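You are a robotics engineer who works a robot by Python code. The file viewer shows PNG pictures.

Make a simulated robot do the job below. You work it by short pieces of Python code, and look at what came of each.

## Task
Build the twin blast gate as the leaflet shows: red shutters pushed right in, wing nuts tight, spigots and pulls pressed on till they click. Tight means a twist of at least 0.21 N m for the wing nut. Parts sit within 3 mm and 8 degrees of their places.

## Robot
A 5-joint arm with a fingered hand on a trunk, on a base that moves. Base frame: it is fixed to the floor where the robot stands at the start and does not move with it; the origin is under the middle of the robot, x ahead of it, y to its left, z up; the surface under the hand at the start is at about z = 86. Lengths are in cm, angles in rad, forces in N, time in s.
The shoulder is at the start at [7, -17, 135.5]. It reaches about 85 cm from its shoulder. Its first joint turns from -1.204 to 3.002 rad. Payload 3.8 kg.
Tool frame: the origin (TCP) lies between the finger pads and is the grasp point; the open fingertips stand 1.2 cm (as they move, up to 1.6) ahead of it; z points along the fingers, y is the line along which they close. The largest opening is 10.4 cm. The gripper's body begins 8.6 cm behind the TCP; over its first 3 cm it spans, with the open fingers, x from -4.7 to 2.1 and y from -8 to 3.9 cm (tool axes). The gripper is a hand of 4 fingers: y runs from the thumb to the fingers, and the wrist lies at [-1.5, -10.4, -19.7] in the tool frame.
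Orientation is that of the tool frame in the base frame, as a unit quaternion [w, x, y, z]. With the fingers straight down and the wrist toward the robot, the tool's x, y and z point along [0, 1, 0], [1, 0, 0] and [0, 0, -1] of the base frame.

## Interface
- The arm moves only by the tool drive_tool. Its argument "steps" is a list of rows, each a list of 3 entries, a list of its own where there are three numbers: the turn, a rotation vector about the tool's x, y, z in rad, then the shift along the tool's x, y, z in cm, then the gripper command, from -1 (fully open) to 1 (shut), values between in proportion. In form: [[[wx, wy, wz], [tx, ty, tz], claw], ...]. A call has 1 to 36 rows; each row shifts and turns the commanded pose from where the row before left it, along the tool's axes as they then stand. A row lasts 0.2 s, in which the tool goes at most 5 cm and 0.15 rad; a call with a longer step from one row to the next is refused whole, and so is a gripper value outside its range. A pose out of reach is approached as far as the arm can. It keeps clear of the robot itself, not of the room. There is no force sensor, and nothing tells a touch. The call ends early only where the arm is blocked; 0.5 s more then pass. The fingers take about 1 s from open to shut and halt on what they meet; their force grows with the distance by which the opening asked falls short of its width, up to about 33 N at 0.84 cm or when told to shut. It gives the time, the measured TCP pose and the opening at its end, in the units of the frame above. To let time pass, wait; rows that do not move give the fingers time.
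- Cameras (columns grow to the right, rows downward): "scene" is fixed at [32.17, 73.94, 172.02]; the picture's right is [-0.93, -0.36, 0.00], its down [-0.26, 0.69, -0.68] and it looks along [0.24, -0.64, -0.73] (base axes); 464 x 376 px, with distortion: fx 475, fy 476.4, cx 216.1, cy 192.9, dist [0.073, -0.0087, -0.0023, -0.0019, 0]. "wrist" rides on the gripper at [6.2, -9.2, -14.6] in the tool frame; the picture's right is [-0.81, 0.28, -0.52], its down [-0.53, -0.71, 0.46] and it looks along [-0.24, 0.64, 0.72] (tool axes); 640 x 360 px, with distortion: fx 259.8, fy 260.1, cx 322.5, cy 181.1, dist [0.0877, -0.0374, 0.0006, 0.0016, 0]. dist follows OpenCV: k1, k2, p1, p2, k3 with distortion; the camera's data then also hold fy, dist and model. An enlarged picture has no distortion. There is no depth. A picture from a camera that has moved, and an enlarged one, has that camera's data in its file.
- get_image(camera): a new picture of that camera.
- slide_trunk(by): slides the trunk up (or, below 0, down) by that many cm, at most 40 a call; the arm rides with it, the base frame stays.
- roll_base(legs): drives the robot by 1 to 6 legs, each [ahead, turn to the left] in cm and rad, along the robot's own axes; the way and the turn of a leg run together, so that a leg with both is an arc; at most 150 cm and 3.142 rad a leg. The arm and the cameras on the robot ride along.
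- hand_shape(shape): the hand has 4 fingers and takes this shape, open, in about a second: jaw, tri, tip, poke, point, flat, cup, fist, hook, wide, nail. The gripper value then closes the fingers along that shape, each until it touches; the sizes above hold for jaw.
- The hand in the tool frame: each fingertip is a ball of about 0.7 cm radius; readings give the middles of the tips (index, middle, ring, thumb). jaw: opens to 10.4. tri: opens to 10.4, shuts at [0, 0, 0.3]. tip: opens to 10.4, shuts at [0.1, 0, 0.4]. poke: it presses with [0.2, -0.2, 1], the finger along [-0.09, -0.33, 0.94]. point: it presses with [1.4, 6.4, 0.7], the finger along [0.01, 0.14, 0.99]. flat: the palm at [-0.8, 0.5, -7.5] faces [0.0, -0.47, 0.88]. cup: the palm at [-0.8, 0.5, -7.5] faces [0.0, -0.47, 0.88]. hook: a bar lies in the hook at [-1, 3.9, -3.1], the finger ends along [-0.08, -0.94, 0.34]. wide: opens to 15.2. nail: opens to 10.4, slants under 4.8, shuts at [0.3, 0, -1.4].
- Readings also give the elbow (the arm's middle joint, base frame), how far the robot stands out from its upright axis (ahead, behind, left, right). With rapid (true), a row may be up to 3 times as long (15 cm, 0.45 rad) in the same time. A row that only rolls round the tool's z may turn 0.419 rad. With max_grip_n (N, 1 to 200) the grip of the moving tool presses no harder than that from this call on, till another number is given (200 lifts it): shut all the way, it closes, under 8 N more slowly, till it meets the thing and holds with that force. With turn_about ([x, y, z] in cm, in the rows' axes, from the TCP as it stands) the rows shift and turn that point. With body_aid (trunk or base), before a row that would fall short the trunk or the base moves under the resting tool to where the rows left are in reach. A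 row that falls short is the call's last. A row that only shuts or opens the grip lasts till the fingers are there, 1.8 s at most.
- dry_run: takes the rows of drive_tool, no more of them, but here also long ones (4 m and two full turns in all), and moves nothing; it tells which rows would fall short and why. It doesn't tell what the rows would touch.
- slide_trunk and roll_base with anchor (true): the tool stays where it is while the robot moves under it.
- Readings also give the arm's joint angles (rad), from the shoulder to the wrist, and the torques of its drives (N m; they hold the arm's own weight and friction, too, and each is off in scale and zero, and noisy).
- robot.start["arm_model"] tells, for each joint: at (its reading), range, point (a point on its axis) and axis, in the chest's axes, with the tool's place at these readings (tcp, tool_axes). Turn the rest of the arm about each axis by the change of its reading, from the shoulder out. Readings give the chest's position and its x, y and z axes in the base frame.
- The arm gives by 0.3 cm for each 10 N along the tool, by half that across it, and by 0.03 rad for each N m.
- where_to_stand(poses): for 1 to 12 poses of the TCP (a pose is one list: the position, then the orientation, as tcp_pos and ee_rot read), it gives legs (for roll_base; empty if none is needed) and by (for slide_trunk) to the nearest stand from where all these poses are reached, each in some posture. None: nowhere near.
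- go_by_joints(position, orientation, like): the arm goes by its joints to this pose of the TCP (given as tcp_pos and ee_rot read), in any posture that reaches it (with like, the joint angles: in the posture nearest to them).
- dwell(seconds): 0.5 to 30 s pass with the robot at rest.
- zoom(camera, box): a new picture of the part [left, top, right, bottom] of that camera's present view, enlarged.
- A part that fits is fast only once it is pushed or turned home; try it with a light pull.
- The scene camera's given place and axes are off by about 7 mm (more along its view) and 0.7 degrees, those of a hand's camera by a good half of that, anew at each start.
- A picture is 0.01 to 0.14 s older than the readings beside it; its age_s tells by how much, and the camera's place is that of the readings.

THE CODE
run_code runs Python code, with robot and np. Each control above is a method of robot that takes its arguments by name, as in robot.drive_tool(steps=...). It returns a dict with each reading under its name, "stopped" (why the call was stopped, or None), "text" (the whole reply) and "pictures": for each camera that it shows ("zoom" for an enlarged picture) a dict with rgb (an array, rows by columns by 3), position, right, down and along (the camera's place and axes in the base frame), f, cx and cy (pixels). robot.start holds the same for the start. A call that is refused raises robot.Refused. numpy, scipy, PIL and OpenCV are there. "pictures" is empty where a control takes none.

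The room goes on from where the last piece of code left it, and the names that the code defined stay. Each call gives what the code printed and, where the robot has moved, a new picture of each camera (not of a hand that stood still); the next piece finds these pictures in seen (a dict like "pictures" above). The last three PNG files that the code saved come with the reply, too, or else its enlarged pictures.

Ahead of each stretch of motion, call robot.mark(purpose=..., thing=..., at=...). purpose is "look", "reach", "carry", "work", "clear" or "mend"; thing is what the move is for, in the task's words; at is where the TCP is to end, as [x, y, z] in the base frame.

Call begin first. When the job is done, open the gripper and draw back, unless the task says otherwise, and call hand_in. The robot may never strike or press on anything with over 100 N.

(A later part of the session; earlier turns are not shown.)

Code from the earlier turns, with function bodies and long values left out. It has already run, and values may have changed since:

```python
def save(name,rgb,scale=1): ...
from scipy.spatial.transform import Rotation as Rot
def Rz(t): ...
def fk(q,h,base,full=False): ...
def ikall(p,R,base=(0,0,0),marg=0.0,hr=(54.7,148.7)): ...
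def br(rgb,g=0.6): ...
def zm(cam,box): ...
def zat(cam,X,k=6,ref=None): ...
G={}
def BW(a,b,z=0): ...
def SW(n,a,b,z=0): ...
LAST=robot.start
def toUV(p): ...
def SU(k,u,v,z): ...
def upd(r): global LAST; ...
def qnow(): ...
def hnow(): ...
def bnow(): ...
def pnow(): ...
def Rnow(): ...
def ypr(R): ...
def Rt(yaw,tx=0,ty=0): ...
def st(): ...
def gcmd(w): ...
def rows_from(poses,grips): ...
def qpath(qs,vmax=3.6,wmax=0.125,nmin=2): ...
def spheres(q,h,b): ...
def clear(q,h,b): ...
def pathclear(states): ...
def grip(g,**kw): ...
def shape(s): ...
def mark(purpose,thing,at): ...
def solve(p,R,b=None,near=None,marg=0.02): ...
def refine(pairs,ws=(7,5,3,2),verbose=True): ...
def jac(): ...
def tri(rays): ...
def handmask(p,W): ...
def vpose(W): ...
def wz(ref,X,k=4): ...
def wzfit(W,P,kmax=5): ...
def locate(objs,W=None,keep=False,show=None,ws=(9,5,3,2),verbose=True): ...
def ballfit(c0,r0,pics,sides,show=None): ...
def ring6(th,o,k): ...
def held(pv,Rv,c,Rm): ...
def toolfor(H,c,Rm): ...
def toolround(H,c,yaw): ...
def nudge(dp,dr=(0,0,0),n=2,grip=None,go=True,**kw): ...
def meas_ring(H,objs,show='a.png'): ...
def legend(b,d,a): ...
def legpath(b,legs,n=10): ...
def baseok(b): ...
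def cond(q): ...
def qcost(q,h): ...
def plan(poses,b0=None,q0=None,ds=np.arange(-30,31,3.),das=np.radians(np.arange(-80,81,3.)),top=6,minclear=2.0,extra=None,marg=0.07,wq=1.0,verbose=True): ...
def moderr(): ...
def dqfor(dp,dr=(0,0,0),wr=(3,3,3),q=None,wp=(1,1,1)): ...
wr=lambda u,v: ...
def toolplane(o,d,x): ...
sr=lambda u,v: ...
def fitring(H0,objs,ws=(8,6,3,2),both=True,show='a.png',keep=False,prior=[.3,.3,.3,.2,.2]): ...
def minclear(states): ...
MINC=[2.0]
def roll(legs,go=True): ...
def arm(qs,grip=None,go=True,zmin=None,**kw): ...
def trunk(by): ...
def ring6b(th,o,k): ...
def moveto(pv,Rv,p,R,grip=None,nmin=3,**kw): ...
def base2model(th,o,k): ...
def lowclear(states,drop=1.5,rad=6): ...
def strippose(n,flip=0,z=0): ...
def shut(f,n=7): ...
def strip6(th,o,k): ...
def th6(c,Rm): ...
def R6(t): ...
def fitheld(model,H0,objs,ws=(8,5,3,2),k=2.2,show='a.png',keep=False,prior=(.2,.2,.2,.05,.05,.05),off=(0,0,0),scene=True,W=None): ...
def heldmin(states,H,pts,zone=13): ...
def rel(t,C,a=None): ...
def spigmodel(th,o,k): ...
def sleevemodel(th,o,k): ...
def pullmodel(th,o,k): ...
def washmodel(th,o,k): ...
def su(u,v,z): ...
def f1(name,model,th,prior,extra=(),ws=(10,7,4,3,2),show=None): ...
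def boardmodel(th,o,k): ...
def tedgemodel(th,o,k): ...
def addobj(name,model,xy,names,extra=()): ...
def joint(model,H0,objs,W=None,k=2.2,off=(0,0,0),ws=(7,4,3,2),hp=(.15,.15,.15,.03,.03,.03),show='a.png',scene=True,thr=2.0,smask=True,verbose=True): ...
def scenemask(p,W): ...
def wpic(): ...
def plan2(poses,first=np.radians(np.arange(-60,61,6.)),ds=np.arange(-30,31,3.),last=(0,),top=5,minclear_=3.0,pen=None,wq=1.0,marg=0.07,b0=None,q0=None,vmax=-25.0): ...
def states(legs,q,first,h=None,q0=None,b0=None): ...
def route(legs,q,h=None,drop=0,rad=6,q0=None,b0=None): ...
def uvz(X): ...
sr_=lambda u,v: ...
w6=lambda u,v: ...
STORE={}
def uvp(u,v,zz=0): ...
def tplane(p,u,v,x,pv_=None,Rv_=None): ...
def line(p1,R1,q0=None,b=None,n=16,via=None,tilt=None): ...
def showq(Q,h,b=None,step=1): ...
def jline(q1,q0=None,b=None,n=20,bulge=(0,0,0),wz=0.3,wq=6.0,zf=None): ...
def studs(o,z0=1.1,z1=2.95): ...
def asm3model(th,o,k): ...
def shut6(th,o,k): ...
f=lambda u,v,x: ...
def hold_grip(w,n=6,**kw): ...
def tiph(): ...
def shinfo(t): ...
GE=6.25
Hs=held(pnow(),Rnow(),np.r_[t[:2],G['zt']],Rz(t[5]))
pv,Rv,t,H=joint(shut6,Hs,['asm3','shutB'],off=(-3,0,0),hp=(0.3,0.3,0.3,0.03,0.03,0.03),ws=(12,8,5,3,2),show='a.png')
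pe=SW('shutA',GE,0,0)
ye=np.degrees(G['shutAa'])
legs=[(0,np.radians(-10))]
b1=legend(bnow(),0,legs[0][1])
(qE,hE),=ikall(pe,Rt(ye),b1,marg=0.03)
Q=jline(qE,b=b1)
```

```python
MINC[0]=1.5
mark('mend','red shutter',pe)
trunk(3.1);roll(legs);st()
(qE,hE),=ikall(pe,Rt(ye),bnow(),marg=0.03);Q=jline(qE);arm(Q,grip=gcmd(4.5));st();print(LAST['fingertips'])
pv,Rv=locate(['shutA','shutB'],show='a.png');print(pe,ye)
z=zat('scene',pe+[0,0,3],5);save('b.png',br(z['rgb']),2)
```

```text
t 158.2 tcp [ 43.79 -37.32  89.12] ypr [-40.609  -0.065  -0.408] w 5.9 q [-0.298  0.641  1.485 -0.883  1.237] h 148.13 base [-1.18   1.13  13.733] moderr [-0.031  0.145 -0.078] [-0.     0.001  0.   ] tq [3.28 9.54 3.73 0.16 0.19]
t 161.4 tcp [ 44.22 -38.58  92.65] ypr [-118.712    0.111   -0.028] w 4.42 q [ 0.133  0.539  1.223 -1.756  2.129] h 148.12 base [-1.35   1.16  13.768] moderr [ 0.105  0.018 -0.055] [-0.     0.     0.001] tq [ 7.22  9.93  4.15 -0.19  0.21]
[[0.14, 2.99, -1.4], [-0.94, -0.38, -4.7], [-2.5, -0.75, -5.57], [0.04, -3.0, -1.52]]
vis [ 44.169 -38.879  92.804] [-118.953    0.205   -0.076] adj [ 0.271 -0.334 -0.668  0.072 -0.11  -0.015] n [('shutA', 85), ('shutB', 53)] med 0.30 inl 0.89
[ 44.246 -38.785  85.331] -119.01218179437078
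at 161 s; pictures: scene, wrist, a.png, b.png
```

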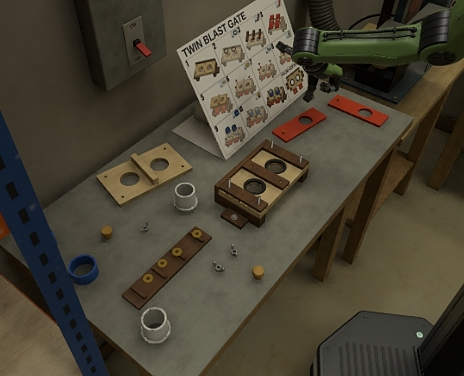

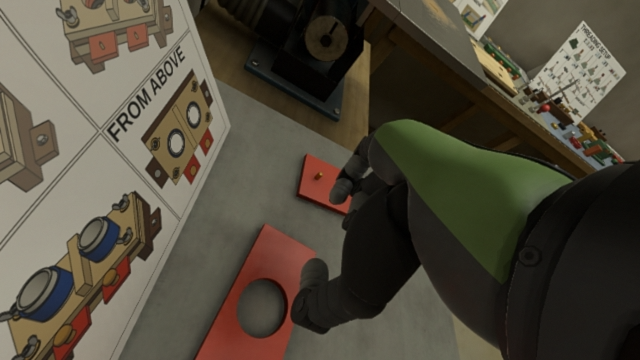

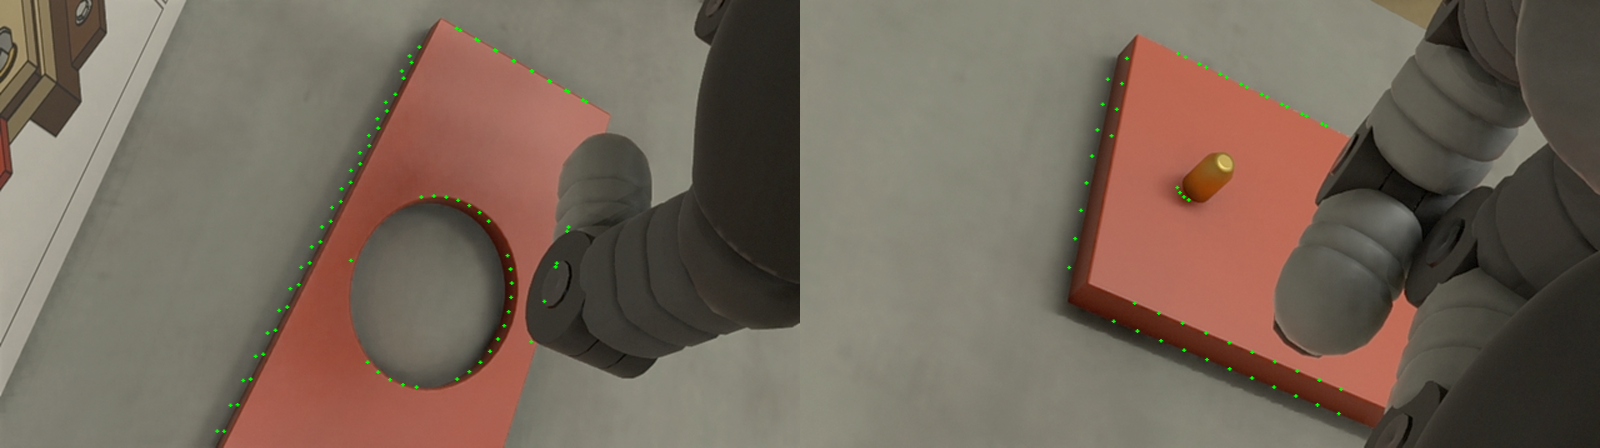

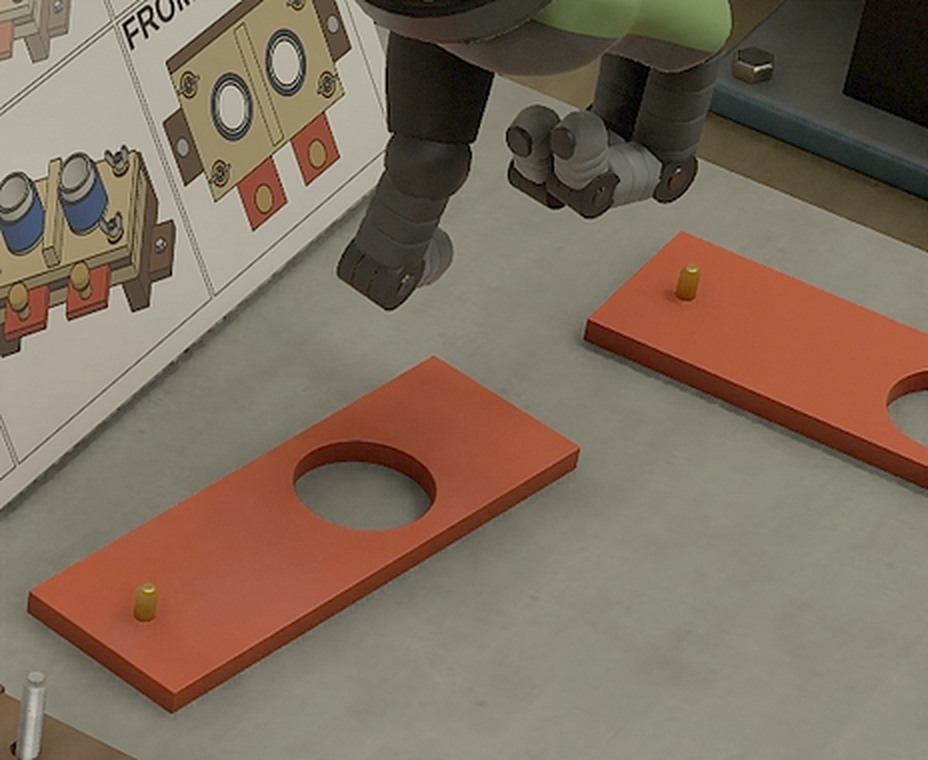

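```python
Hs=held(pnow(),Rnow(),np.r_[G['shutAx'],G['shutAy'],G['zt']],Rz(G['shutAa']))
pv,Rv,t,H=joint(shut6,Hs,['shutB'],off=(2,0,0),k=1.8,hp=(0.3,0.3,0.3,0.02,0.02,0.02),ws=(14,10,7,4,3,2),show='a.png');shinfo(t);print(t[:2],G['shutAx'],G['shutAy'])
z=zm('wrist',[170,0,400,180]);save('b.png',br(z['rgb']),2)
z=zm('wrist',[400,0,640,200]);save('c.png',br(z['rgb']),2)
```

```text
hand [ 44.193 -38.93   92.727] [-118.806    0.171   -0.056] adj [-0.419 -0.343  1.907  0.097 -0.162 -0.091] | hold [-0.073 -6.328  6.884] moved [-0.231 -0.259  0.103] [-0.063  0.041 -0.016]
  fit [('shutB', 65, 0.26)] [(110, 0.17), (208, 0.12)]
ends above bench: pin -0.02 hole -0.02 roll 0.0 pitch 0.0 yaw -119.1
tips in shutter frame [[9.34, 0.27, 8.26], [3.35, 0.14, 8.39]]
[ 47.182 -33.329] 47.27722800088106 -33.31906746774975
at 161 s; pictures: a.png, b.png, c.png
```

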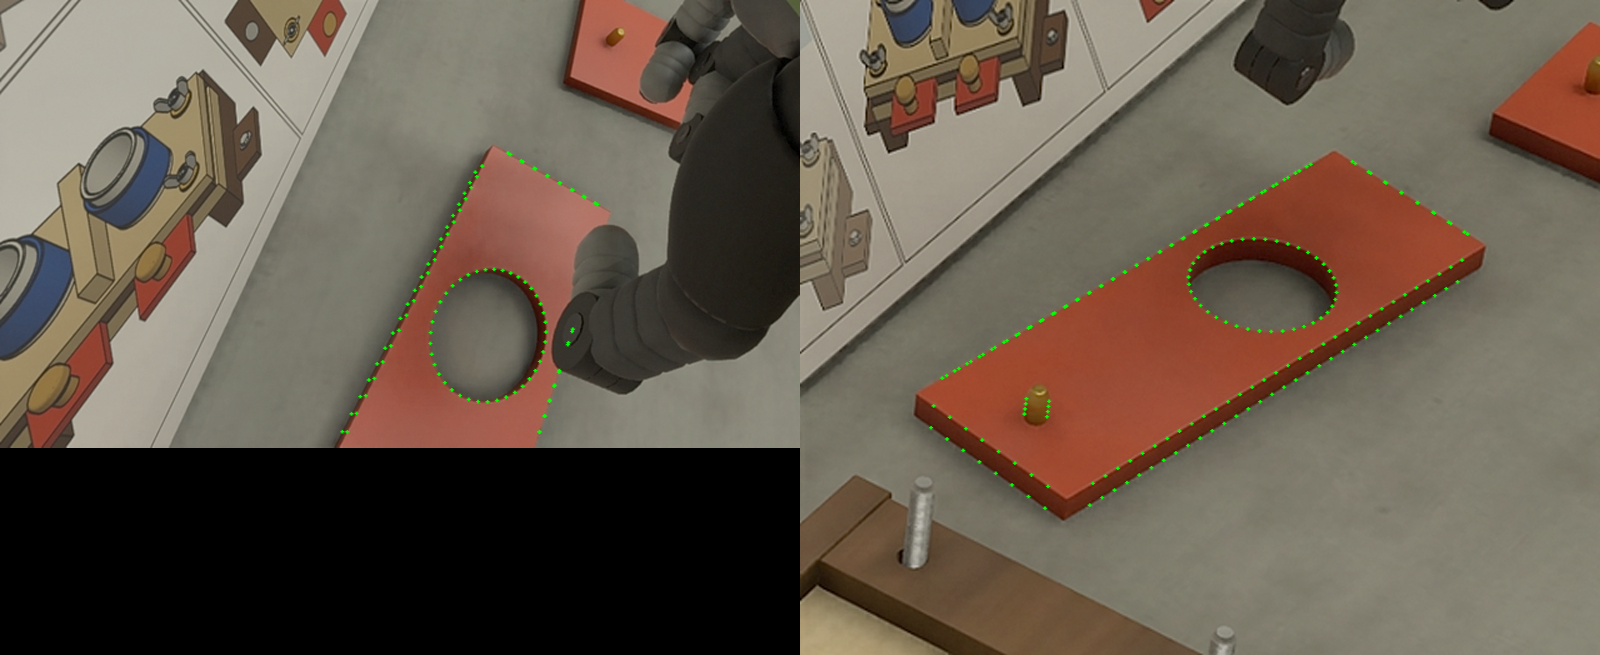

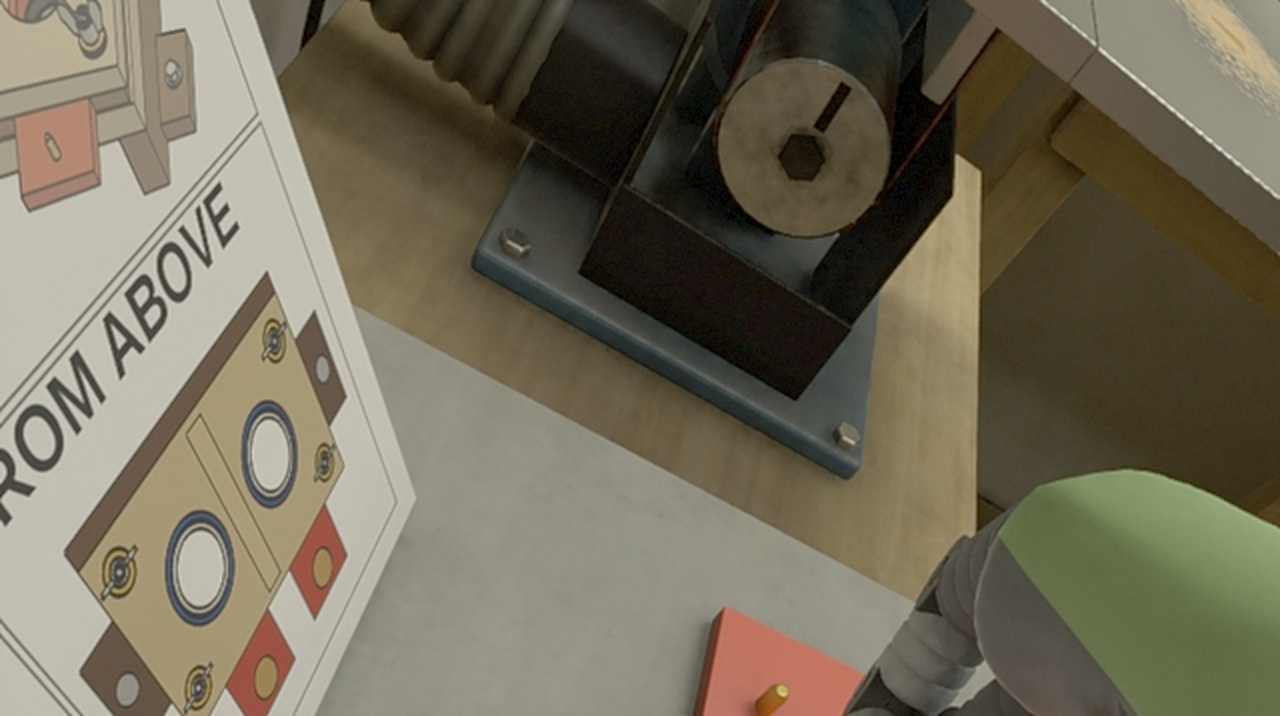

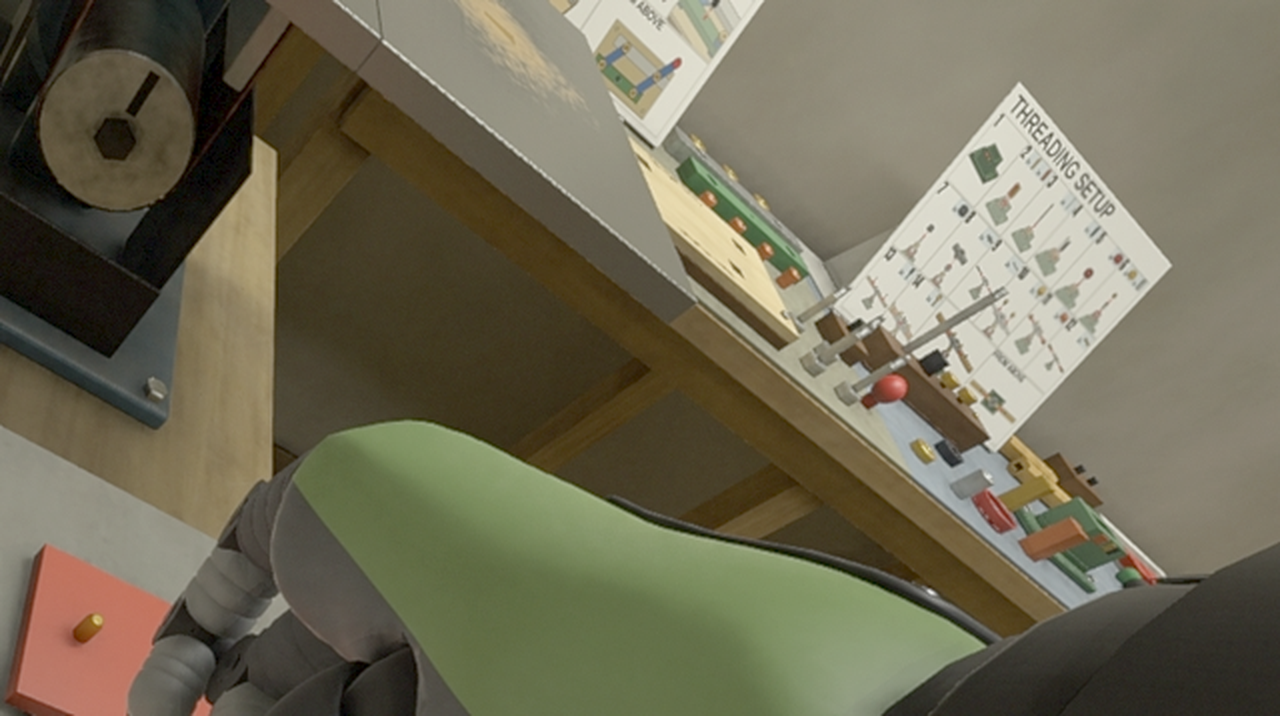

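```python
G['shutAx'],G['shutAy'],G['shutAa']=t[0],t[1],t[5];tA=t.copy()
def tipmid():
    ft=np.array(LAST['fingertips']);return (ft[0]+ft[3])/2
def aimtips(pv,Rv,M,R,mid=None,**kw):
    mid=tipmid() if mid is None else np.array(mid)
    return moveto(pv,Rv,np.array(M)-R@mid,R,**kw)
M=SW('shutA',6.25,0,0);M[2]=G['zt']+0.92
dz=aimtips(pv,Rv,M,Rt(np.degrees(t[5])),mid=[0.09,0,-1.45],nmin=2);print(dz)
Hs=held(pnow(),Rnow(),tA[:3],R6(tA))
pv,Rv,t,H=joint(shut6,Hs,['shutB'],off=(2,0,0),k=1.8,hp=(0.3,0.3,0.3,0.02,0.02,0.02),ws=(14,10,7,4,3,2),show='a.png');shinfo(t)
ft=np.array(LAST['fingertips']);T=((ft[[0,3]]@Rv.T+pv)-t[:3])@R6(t);mid=T.mean(0)
if abs(mid[0]-6.25)<0.15 and abs(mid[1])<0.15:
    trunk(-(mid[2]-0.92+0.3));st();tiph()
    Hs=held(pnow(),Rnow(),tA[:3],R6(tA))
    pv,Rv,t,H=joint(shut6,Hs,['shutB'],off=(4,0,0),k=1.8,hp=(0.3,0.3,0.3,0.02,0.02,0.02),ws=(14,10,7,4,3,2),show='a.png');shinfo(t)
    z=zat('scene',pe+[0,0,1],6);save('b.png',br(z['rgb']),2)
```

```text
-7.6652177468589855
hand [ 44.116 -38.791  92.995] [-119.194   -0.055    0.08 ] adj [-0.786 -0.097  0.925  0.112 -0.168 -0.001] | hold [-0.008 -6.283  7.113] moved [-0.198 -0.211  0.08 ] [-0.08  -0.147  0.132]
  fit [('shutB', 68, 0.26)] [(110, 0.15), (208, 0.15)]
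ends above bench: pin -0.00 hole -0.00 roll 0.0 pitch -0.0 yaw -119.1
tips in shutter frame [[9.26, 0.12, 8.52], [3.27, 0.03, 8.64]]
t 163.5 tcp [ 44.15 -38.41  85.28] ypr [-119.184    0.029    0.111] w 4.45 q [ 0.131  0.541  1.246 -1.782  2.138] h 140.18 base [-1.39   1.16  13.762] moderr [ 0.077  0.015 -0.057] [ 0.003 -0.     0.001] tq [6.53 7.62 3.1  0.04 0.16]
   gap 5.87 tip heights 0.80 0.93 [[0.14, 2.99, -1.4], [0.18, -2.88, -1.53]]
hand [ 44.18  -38.637  85.35 ] [-119.169   -0.055    0.238] adj [-0.48   0.265  0.558  0.052 -0.162 -0.006] | hold [ 0.019 -6.121 -0.529] moved [-0.152 -0.206  0.051] [ 0.079 -0.068 -0.018]
  fit [('shutB', 30, 0.15)] [(71, 0.28), (173, 0.17)]
ends above bench: pin -0.01 hole -0.01 roll 0.1 pitch 0.0 yaw -119.1
tips in shutter frame [[9.11, 0.1, 0.88], [3.24, 0.15, 1.0]]
at 164 s; pictures: scene, wrist, a.png, b.png
```

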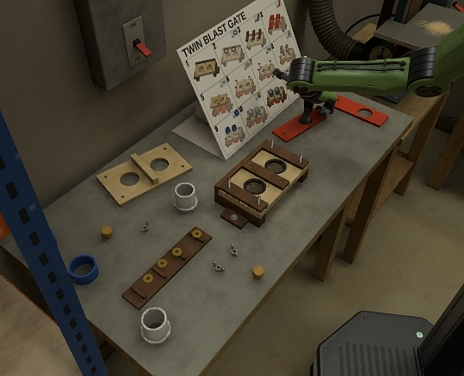

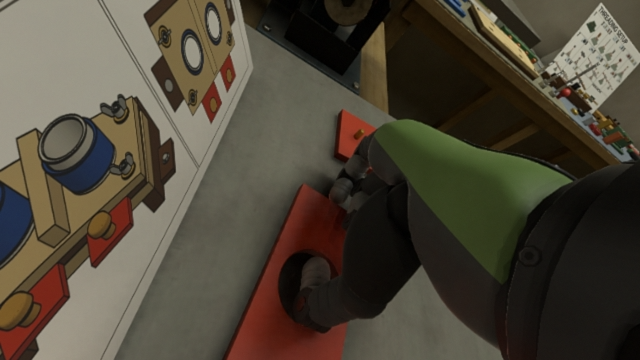

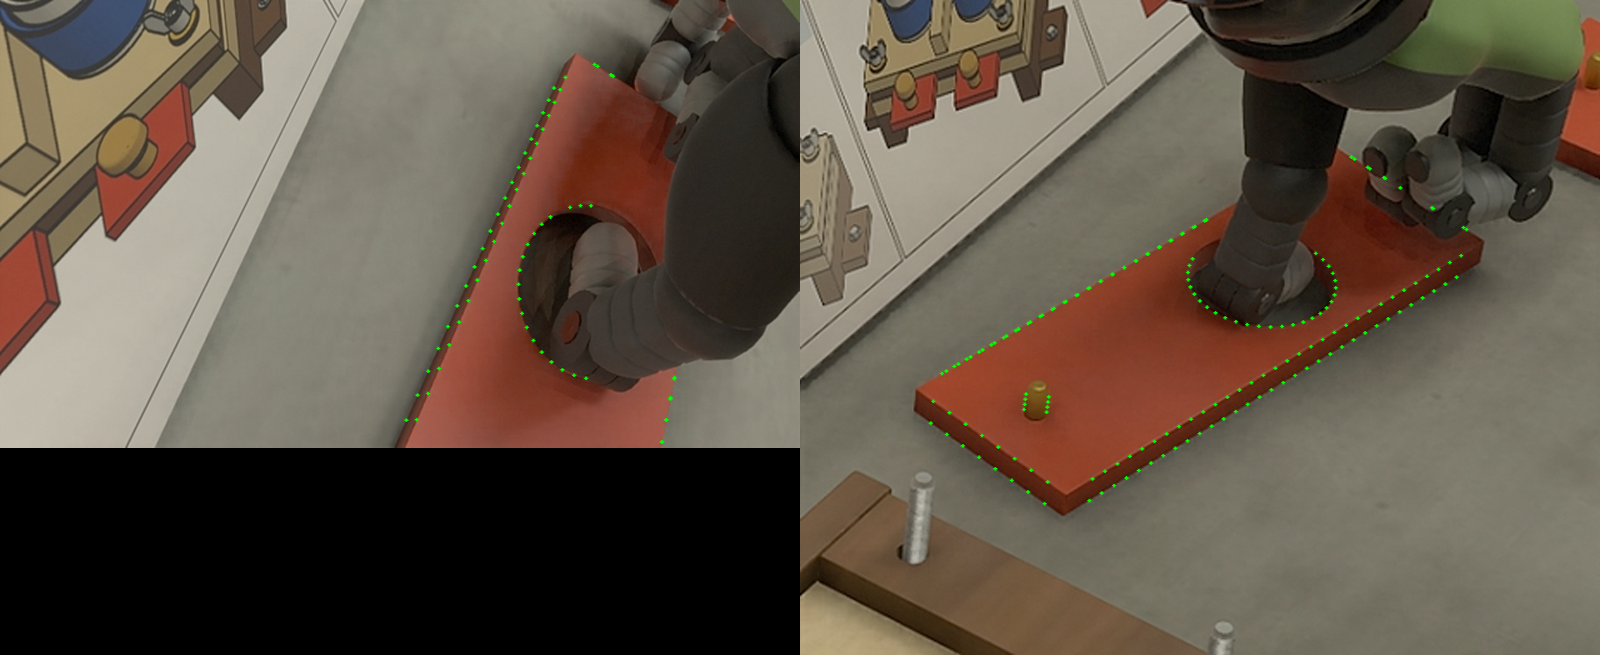

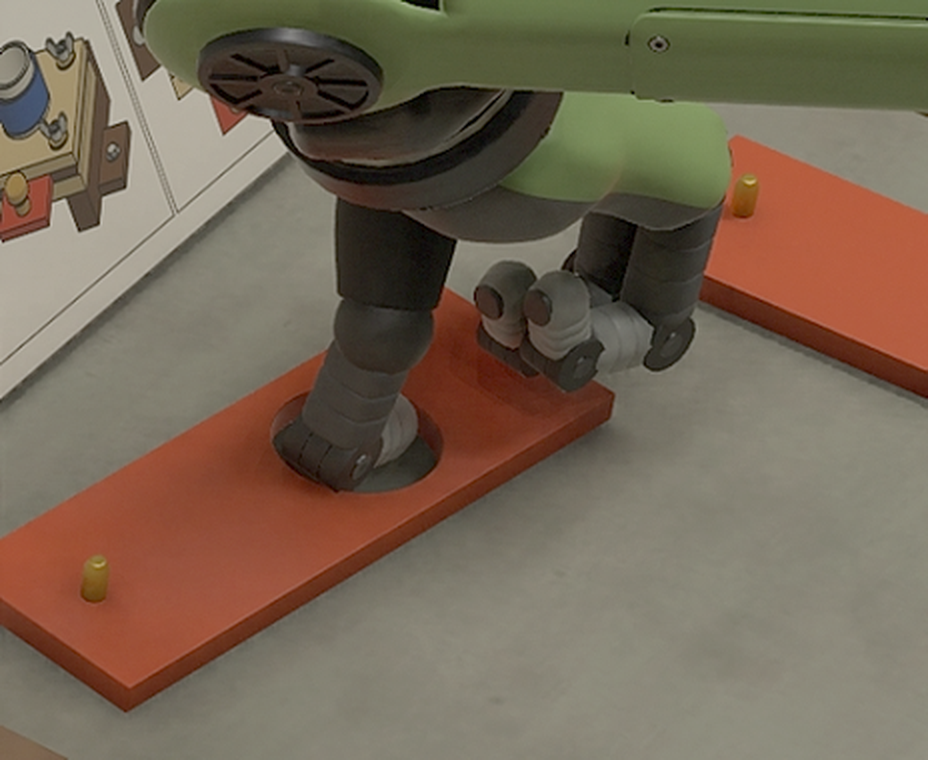

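```python
shut(14,6);st();tiph()
mark('carry','red shutter',BW(2.3,-4.4,-0.3))
trunk(1.5);st();tiph()
pv,Rv,t,H=joint(shut6,H,['shutB'],off=(4,0,0),k=1.8,hp=(0.3,0.3,0.3,0.06,0.06,0.06),ws=(18,12,8,5,3,2),show='a.png');shinfo(t)
```

```text
t 165.2 tcp [ 44.05 -38.44  85.4 ] ypr [-119.184   -0.111    0.029] w 3.6 q [ 0.129  0.541  1.243 -1.778  2.138] h 140.18 base [-1.31   1.16  13.774] moderr [-0.009  0.047  0.194] [0.002 0.001 0.001] tq [6.2  8.18 3.49 0.03 0.2 ]
   gap 5.08 tip heights 0.94 0.97 [[0.14, 2.47, -1.42], [0.08, -2.61, -1.45]]
t 166.1 tcp [ 44.05 -38.45  86.56] ypr [-119.184   -0.111    0.029] w 3.5 q [ 0.127  0.541  1.241 -1.777  2.138] h 141.49 base [-1.25   1.1   13.775] moderr [0.07  0.153 0.141] [ 0.002 -0.002  0.001] tq [ 7.55 10.12  3.87 -0.23  0.23]
   gap 5.01 tip heights 2.12 2.09 [[0.18, 2.38, -1.44], [0.15, -2.63, -1.41]]
hand [ 44.058 -38.778  86.563] [-119.15    -0.186    0.082] adj [-0.04   0.253  0.663  0.    -0.194  0.056] | hold [ 0.122 -6.346 -0.502] moved [ 0.103 -0.225  0.026] [-0.333 -0.476  0.489]
  fit [('shutB', 25, 0.15)] [(75, 0.51), (170, 0.15)]
ends above bench: pin 1.10 hole 1.23 roll -0.6 pitch 0.5 yaw -119.5
tips in shutter frame [[8.73, 0.11, 0.9], [3.72, 0.04, 0.89]]
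at 166 s; pictures: scene, wrist, a.png
```

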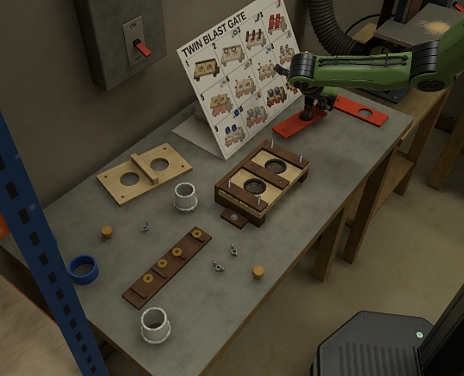

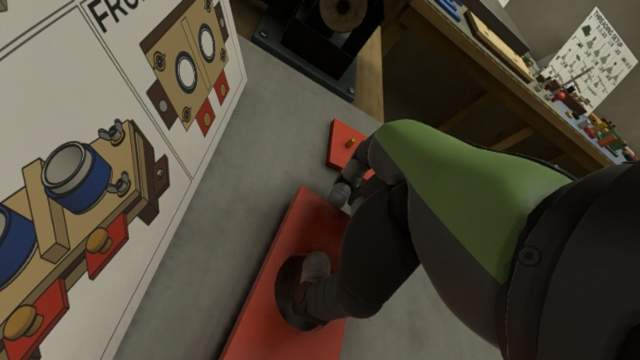

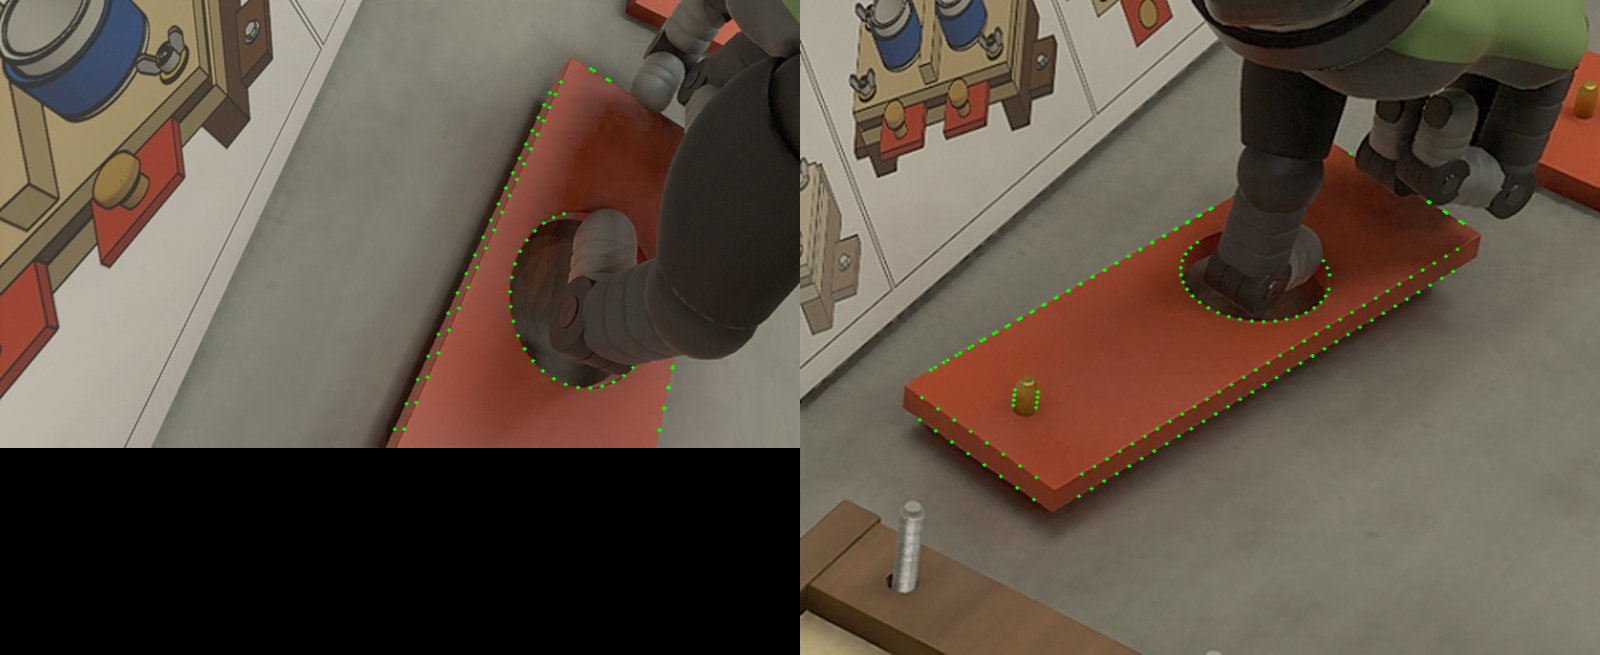

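```python
def shutpose(bb,ae,pitch,lift=0):
    R=Rz(G['ba'])@Rot.from_euler('y',-pitch,degrees=True).as_matrix()
    e=BW(-6.0,bb,lift);s=(ae+6.0)/np.cos(np.radians(pitch))-8.24
    return e+R@[s,0,0],R
SPT=[(a,b,0) for a in(-8.24,-4,0,4,8.24) for b in(-2.8,2.8)]
c,Rm=shutpose(-4.404,4.1,3);p,R=toolfor(H,c,Rm);print(p,ypr(R))
for a in(10,13,16,19,22):
    b=legend(bnow(),0,np.radians(a));print(a,[(q.round(2),round(h,1),np.round(cond(q),1)) for q,h in ikall(p,R,b,marg=0.05)])
legs=[(0,np.radians(16))];b1=legend(bnow(),0,legs[0][1]);(qP,hP),=ikall(p,R,b1,marg=0.05)
Q=jline(qP);showq(Q,148,None,2)
S_=[(q,148,bnow()) for q in Q]+[(qP,148,b) for b in legpath(bnow(),legs,8)]
print(minclear(S_),heldmin(S_,H,SPT,14))
print([ (toUV(fk(*s)[0]+fk(*s)[1]@(H[0]+H[1]@[-8.24,0,0])).round(0).tolist()) for s in S_[::3]])
```

```text
[ 50.    -10.799  90.745] [-17.612  -2.718   0.623]
10 [(array([-0.04,  0.51,  2.3 , -1.76,  0.88]), np.float64(126.1), array([2.8, 9.1]))]
13 [(array([-0.16,  0.57,  2.25, -1.63,  1.01]), np.float64(129.7), array([2.1, 6.9]))]
16 [(array([-0.26,  0.63,  2.2 , -1.53,  1.13]), np.float64(132.3), array([1.7, 5.8]))]
19 [(array([-0.35,  0.7 ,  2.17, -1.46,  1.25]), np.float64(134.3), array([1.4, 5.1]))]
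22 [(array([-0.43,  0.76,  2.14, -1.4 ,  1.37]), np.float64(135.8), array([1.3, 4.6]))]
[-20.7  21.9] z 7.4 [-115.    0.   -1.] [ 0.1   0.54  1.3  -1.78  2.09] 9.5 leaflet
[-19.3  21.6] z 8.3 [-107.    2.   -2.] [ 0.06  0.54  1.41 -1.78  1.98] 11.2 leaflet
[-17.9  21.2] z 9.3 [-99.   3.  -2.] [ 0.01  0.55  1.52 -1.77  1.88] 11.9 leaflet
[-16.6  20.9] z 10.5 [-90.   4.  -2.] [-0.04  0.56  1.62 -1.75  1.78] 12.2 leaflet
[-15.2  20.5] z 11.8 [-81.   4.  -1.] [-0.08  0.57  1.73 -1.72  1.67] 12.5 leaflet
[-13.8  20.2] z 13.2 [-72.   4.  -0.] [-0.12  0.58  1.83 -1.69  1.57] 12.9 leaflet
[-12.4  19.8] z 14.7 [-63.   4.   0.] [-0.16  0.59  1.92 -1.66  1.47] 13.5 leaflet
[-11.1  19.4] z 16.3 [-55.   2.   1.] [-0.19  0.6   2.01 -1.62  1.38] 14.3 leaflet
[-9.7 19. ] z 18.0 [-46.   1.   1.] [-0.22  0.62  2.09 -1.59  1.28] 15.2 leaflet
[-8.3 18.6] z 19.7 [-38.  -2.   1.] [-0.25  0.63  2.17 -1.55  1.18] 16.2 leaflet
(np.float64(9.513290049056689), 'leaflet') 97.7
[[-6.0, 24.0], [-4.0, 20.0], [-3.0, 17.0], [-2.0, 13.0], [-2.0, 10.0], [-2.0, 7.0], [-3.0, 5.0], [-2.0, 5.0], [2.0, 5.0], [7.0, 5.0]]
at 166 s; pictures: none, as the robot has not moved
```

```python
legs=[(0,np.radians(18))];b1=legend(bnow(),0,legs[0][1]);(qP,hP),=ikall(p,R,b1,marg=0.05)
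mark('carry','red shutter',p)
trunk(4.5);Q=jline(qP);arm(Q,wmax=0.1);st();roll(legs);st();print(LAST['fingertips'])
pv,Rv,t,H=joint(shut6,H,['asm3','spigB'],off=(3,0,0),k=1.8,hp=(0.2,0.2,0.2,0.04,0.04,0.04),ws=(14,9,6,4,3,2),show='a.png');print(rel(t,c))
```

```text
t 171.0 tcp [ 43.98 -26.04 103.25] ypr [-35.712  -2.778   0.895] w 3.5 q [-0.318  0.675  2.176 -1.48   1.213] h 146.19 base [-1.2    1.12  13.768] moderr [0.113 0.01  0.013] [ 0.002 -0.003  0.002] tq [4.01 7.7  4.41 0.38 0.26]
t 172.6 tcp [ 49.98 -10.86 103.23] ypr [-17.517  -2.835   0.765] w 3.5 q [-0.319  0.679  2.176 -1.471  1.21 ] h 146.19 base [-1.21  1.08 31.56] moderr [-0.174  0.124 -0.098] [0.    0.003 0.   ] tq [3.21 8.51 4.65 0.41 0.3 ]
[[0.18, 2.38, -1.44], [-0.97, -0.34, -5.9], [-2.47, -0.35, -6.53], [0.15, -2.63, -1.41]]
hand [ 50.133 -11.036 103.277] [-17.433  -2.957   1.03 ] adj [ 0.979 -0.664  3.547  0.179 -0.015  0.128] | hold [ 0.116 -6.291 -0.382] moved [-0.006  0.055  0.12 ] [-0.296 -0.638  0.074]
  fit [('asm3', 182, 0.36), ('spigB', 125, 0.34)] [(74, 0.29), (168, 0.1)]
('off(a,b,z)', array([ 0.259, -0.211, 12.389]), 'tilt', array([-0.218, -3.537]), 'yaw', np.float64(0.09))
at 173 s; pictures: scene, wrist, a.png
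```

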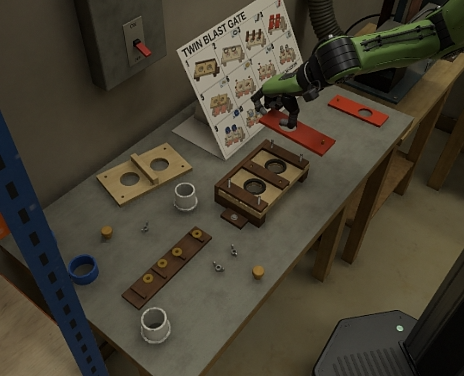

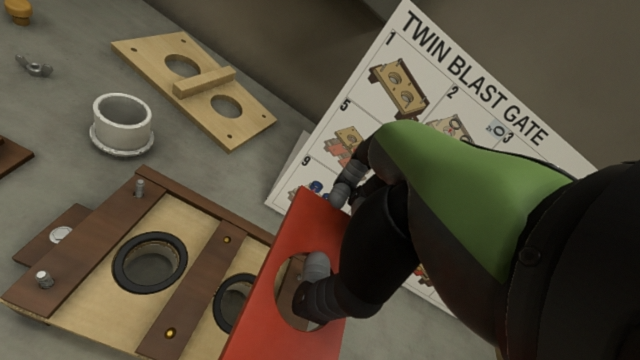

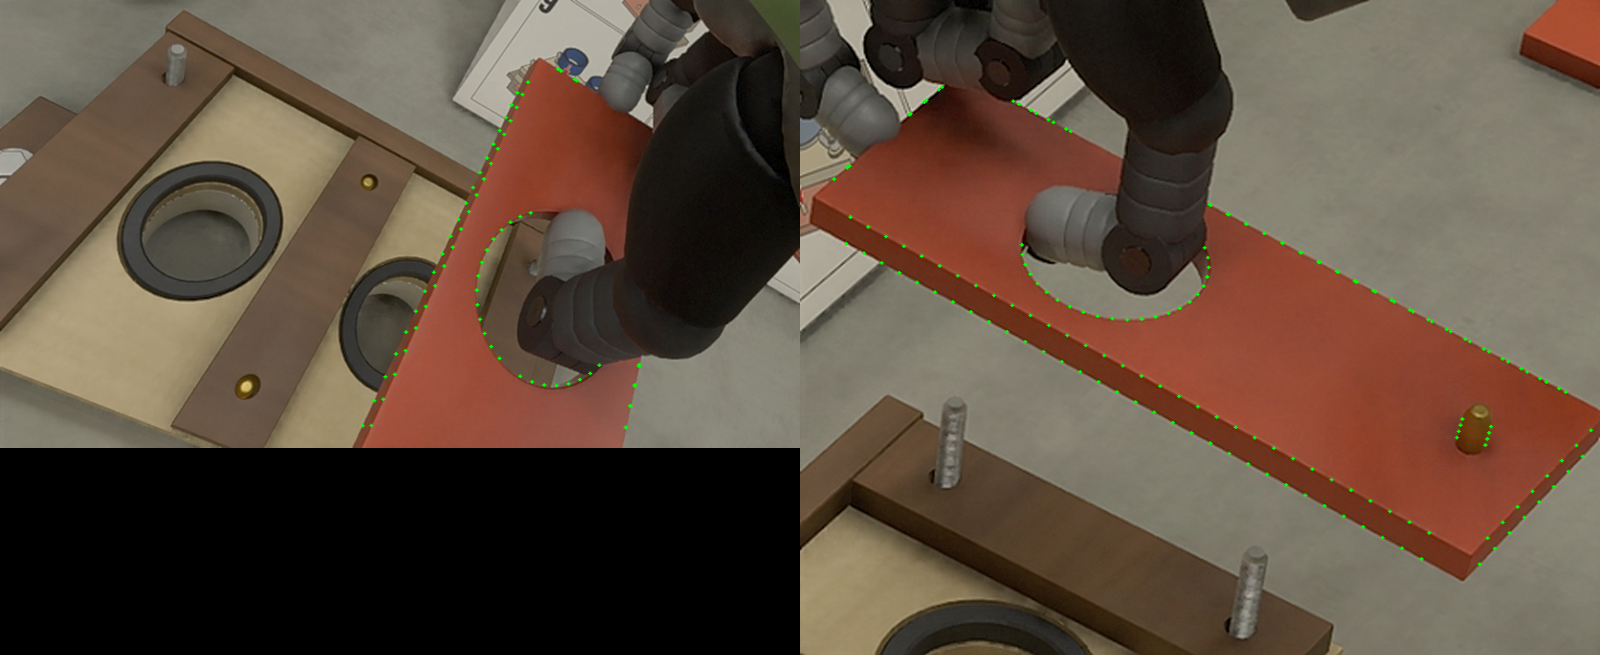

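```python
pv2,Rv2=locate(['asm3','spigB'],keep=False);W=locate.W
STORE['cover2']=wz(W,np.r_[79.3,0.1,G['zt']+1],3);STORE['nut1b']=wz(W,np.r_[71,15.8,G['zt']+1],6);STORE['spigBin']=wz(W,np.r_[65.3,5.5,G['zt']+3],5)
p,R=toolfor(H,c,Rm);dz=moveto(pv,Rv,p,R,nmin=2);print(dz)
trunk(dz+1.3);st()
pv,Rv,t,H=joint(shut6,H,['asm3','spigB'],off=(2,0,0),k=1.8,hp=(0.2,0.2,0.2,0.04,0.04,0.04),ws=(14,9,6,4,3,2),show='a.png');print(rel(t,c))
def slotinfo(t):
    R=R6(t);A=Rz(G['ba']).T
    for nm,a in(('tail',-8.24),('mid',-1.9),('end',8.24)): print(nm,(A@(t[:3]+R@[a,0,0]-BW(0,0,0))).round(2),end=' ')
    print('roll %.1f'%np.degrees(R[2,1]))
slotinfo(t)
z=zat('scene',BW(3,-4.4,1),6);save('b.png',br(z['rgb']),2)
```

```text
vis [ 50.11  -11.04  103.268] [-17.437  -3.019   1.053] adj [ 1.047 -1.813  3.503  0.157 -0.019  0.12 ] n [('asm3', 185), ('spigB', 125)] med 0.35 inl 0.98
-12.155452919917309
t 175.8 tcp [ 49.81 -10.57  92.24] ypr [-17.424  -2.236   0.916] w 3.5 q [-0.312  0.66   2.168 -1.471  1.197] h 135.42 base [-1.26   1.18  31.532] moderr [-0.12  -0.008  0.07 ] [-0.001  0.002  0.003] tq [3.07 7.53 4.39 0.39 0.23]
hand [ 50.005 -10.668  92.201] [-17.426  -2.313   1.199] adj [ 1.054 -0.655  2.767  0.123 -0.153  0.1  ] | hold [ 0.136 -6.312 -0.417] moved [ 0.02  -0.02  -0.035] [-0.011  0.014  0.087]
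  fit [('asm3', 135, 0.31), ('spigB', 101, 0.27)] [(75, 0.24), (167, 0.16)]
('off(a,b,z)', array([0.004, 0.117, 1.419]), 'tilt', array([-0.041, -2.9  ]), 'yaw', np.float64(0.02))
tail [-12.35  -4.29   1.1 ] mid [-6.02 -4.29  1.42] end [ 4.1  -4.28  1.93] roll -0.0
at 176 s; pictures: scene, wrist, a.png, b.png
```

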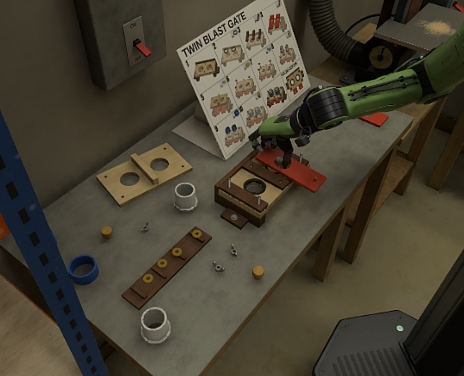

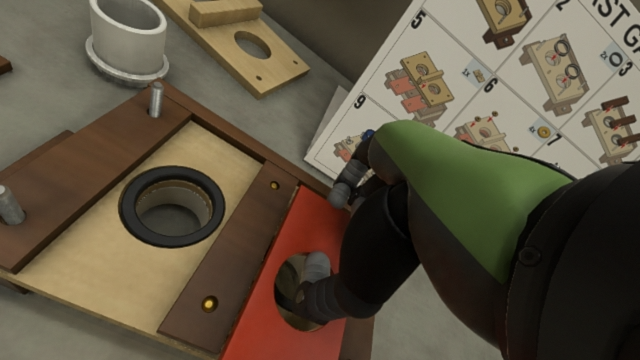

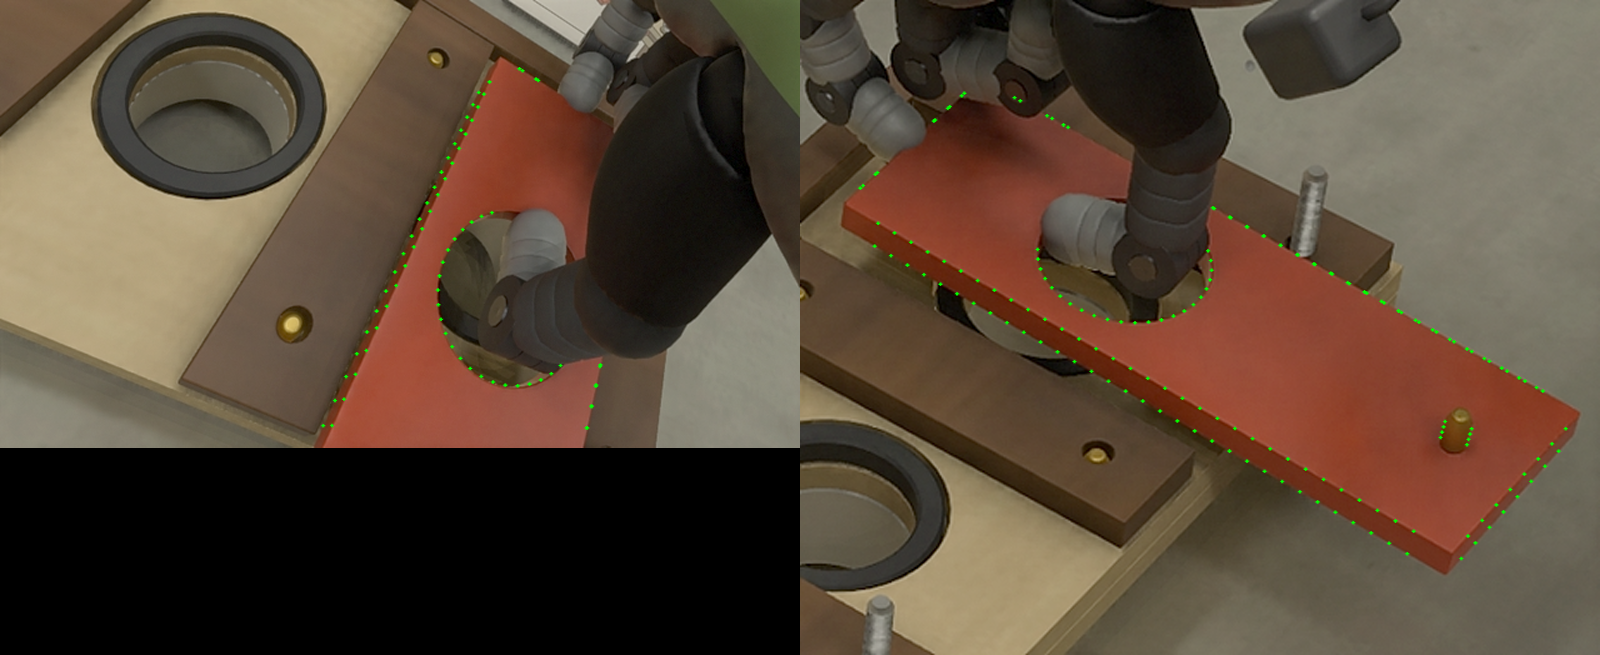

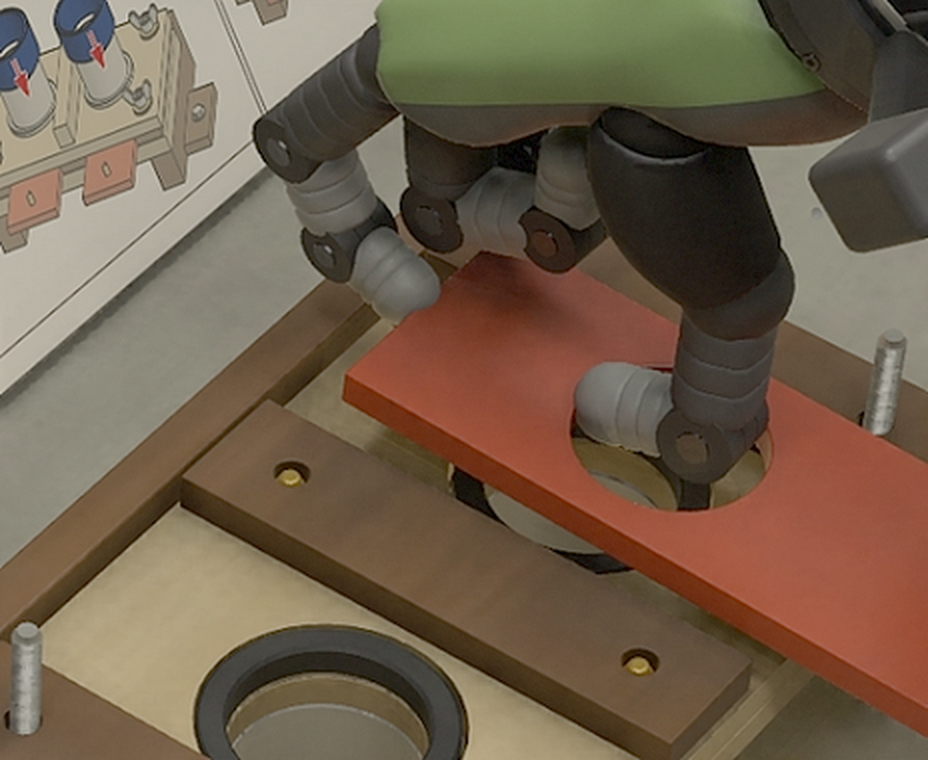

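```python
p,R=toolfor(H,c,Rm);dz=moveto(pv,Rv,p,R,nmin=2);print(dz)
pv,Rv,t,H=joint(shut6,H,['asm3','spigB'],off=(2,0,0),k=1.8,hp=(0.2,0.2,0.2,0.04,0.04,0.04),ws=(9,6,4,3,2),show='a.png',verbose=False);slotinfo(t)
o=Rz(G['ba']).T@(t[:3]-c);print(o)
if abs(o[1])<0.06:
    trunk(-o[2]+0.03);st()
    pv,Rv,t,H=joint(shut6,H,['asm3','spigB'],off=(2,0,0),k=1.8,hp=(0.2,0.2,0.2,0.04,0.04,0.04),ws=(9,6,4,3,2),show='a.png');slotinfo(t)
z=zat('scene',BW(0,-4.4,1),5);save('b.png',br(z['rgb']),2)
```

```text
-1.4008921706091257
tail [-12.41  -4.51   0.97] mid [-6.08 -4.49  1.31] end [ 4.04 -4.47  1.87] roll -0.2
[-0.055 -0.083  1.32 ]
at 177 s; pictures: scene, wrist, a.png, b.png
```

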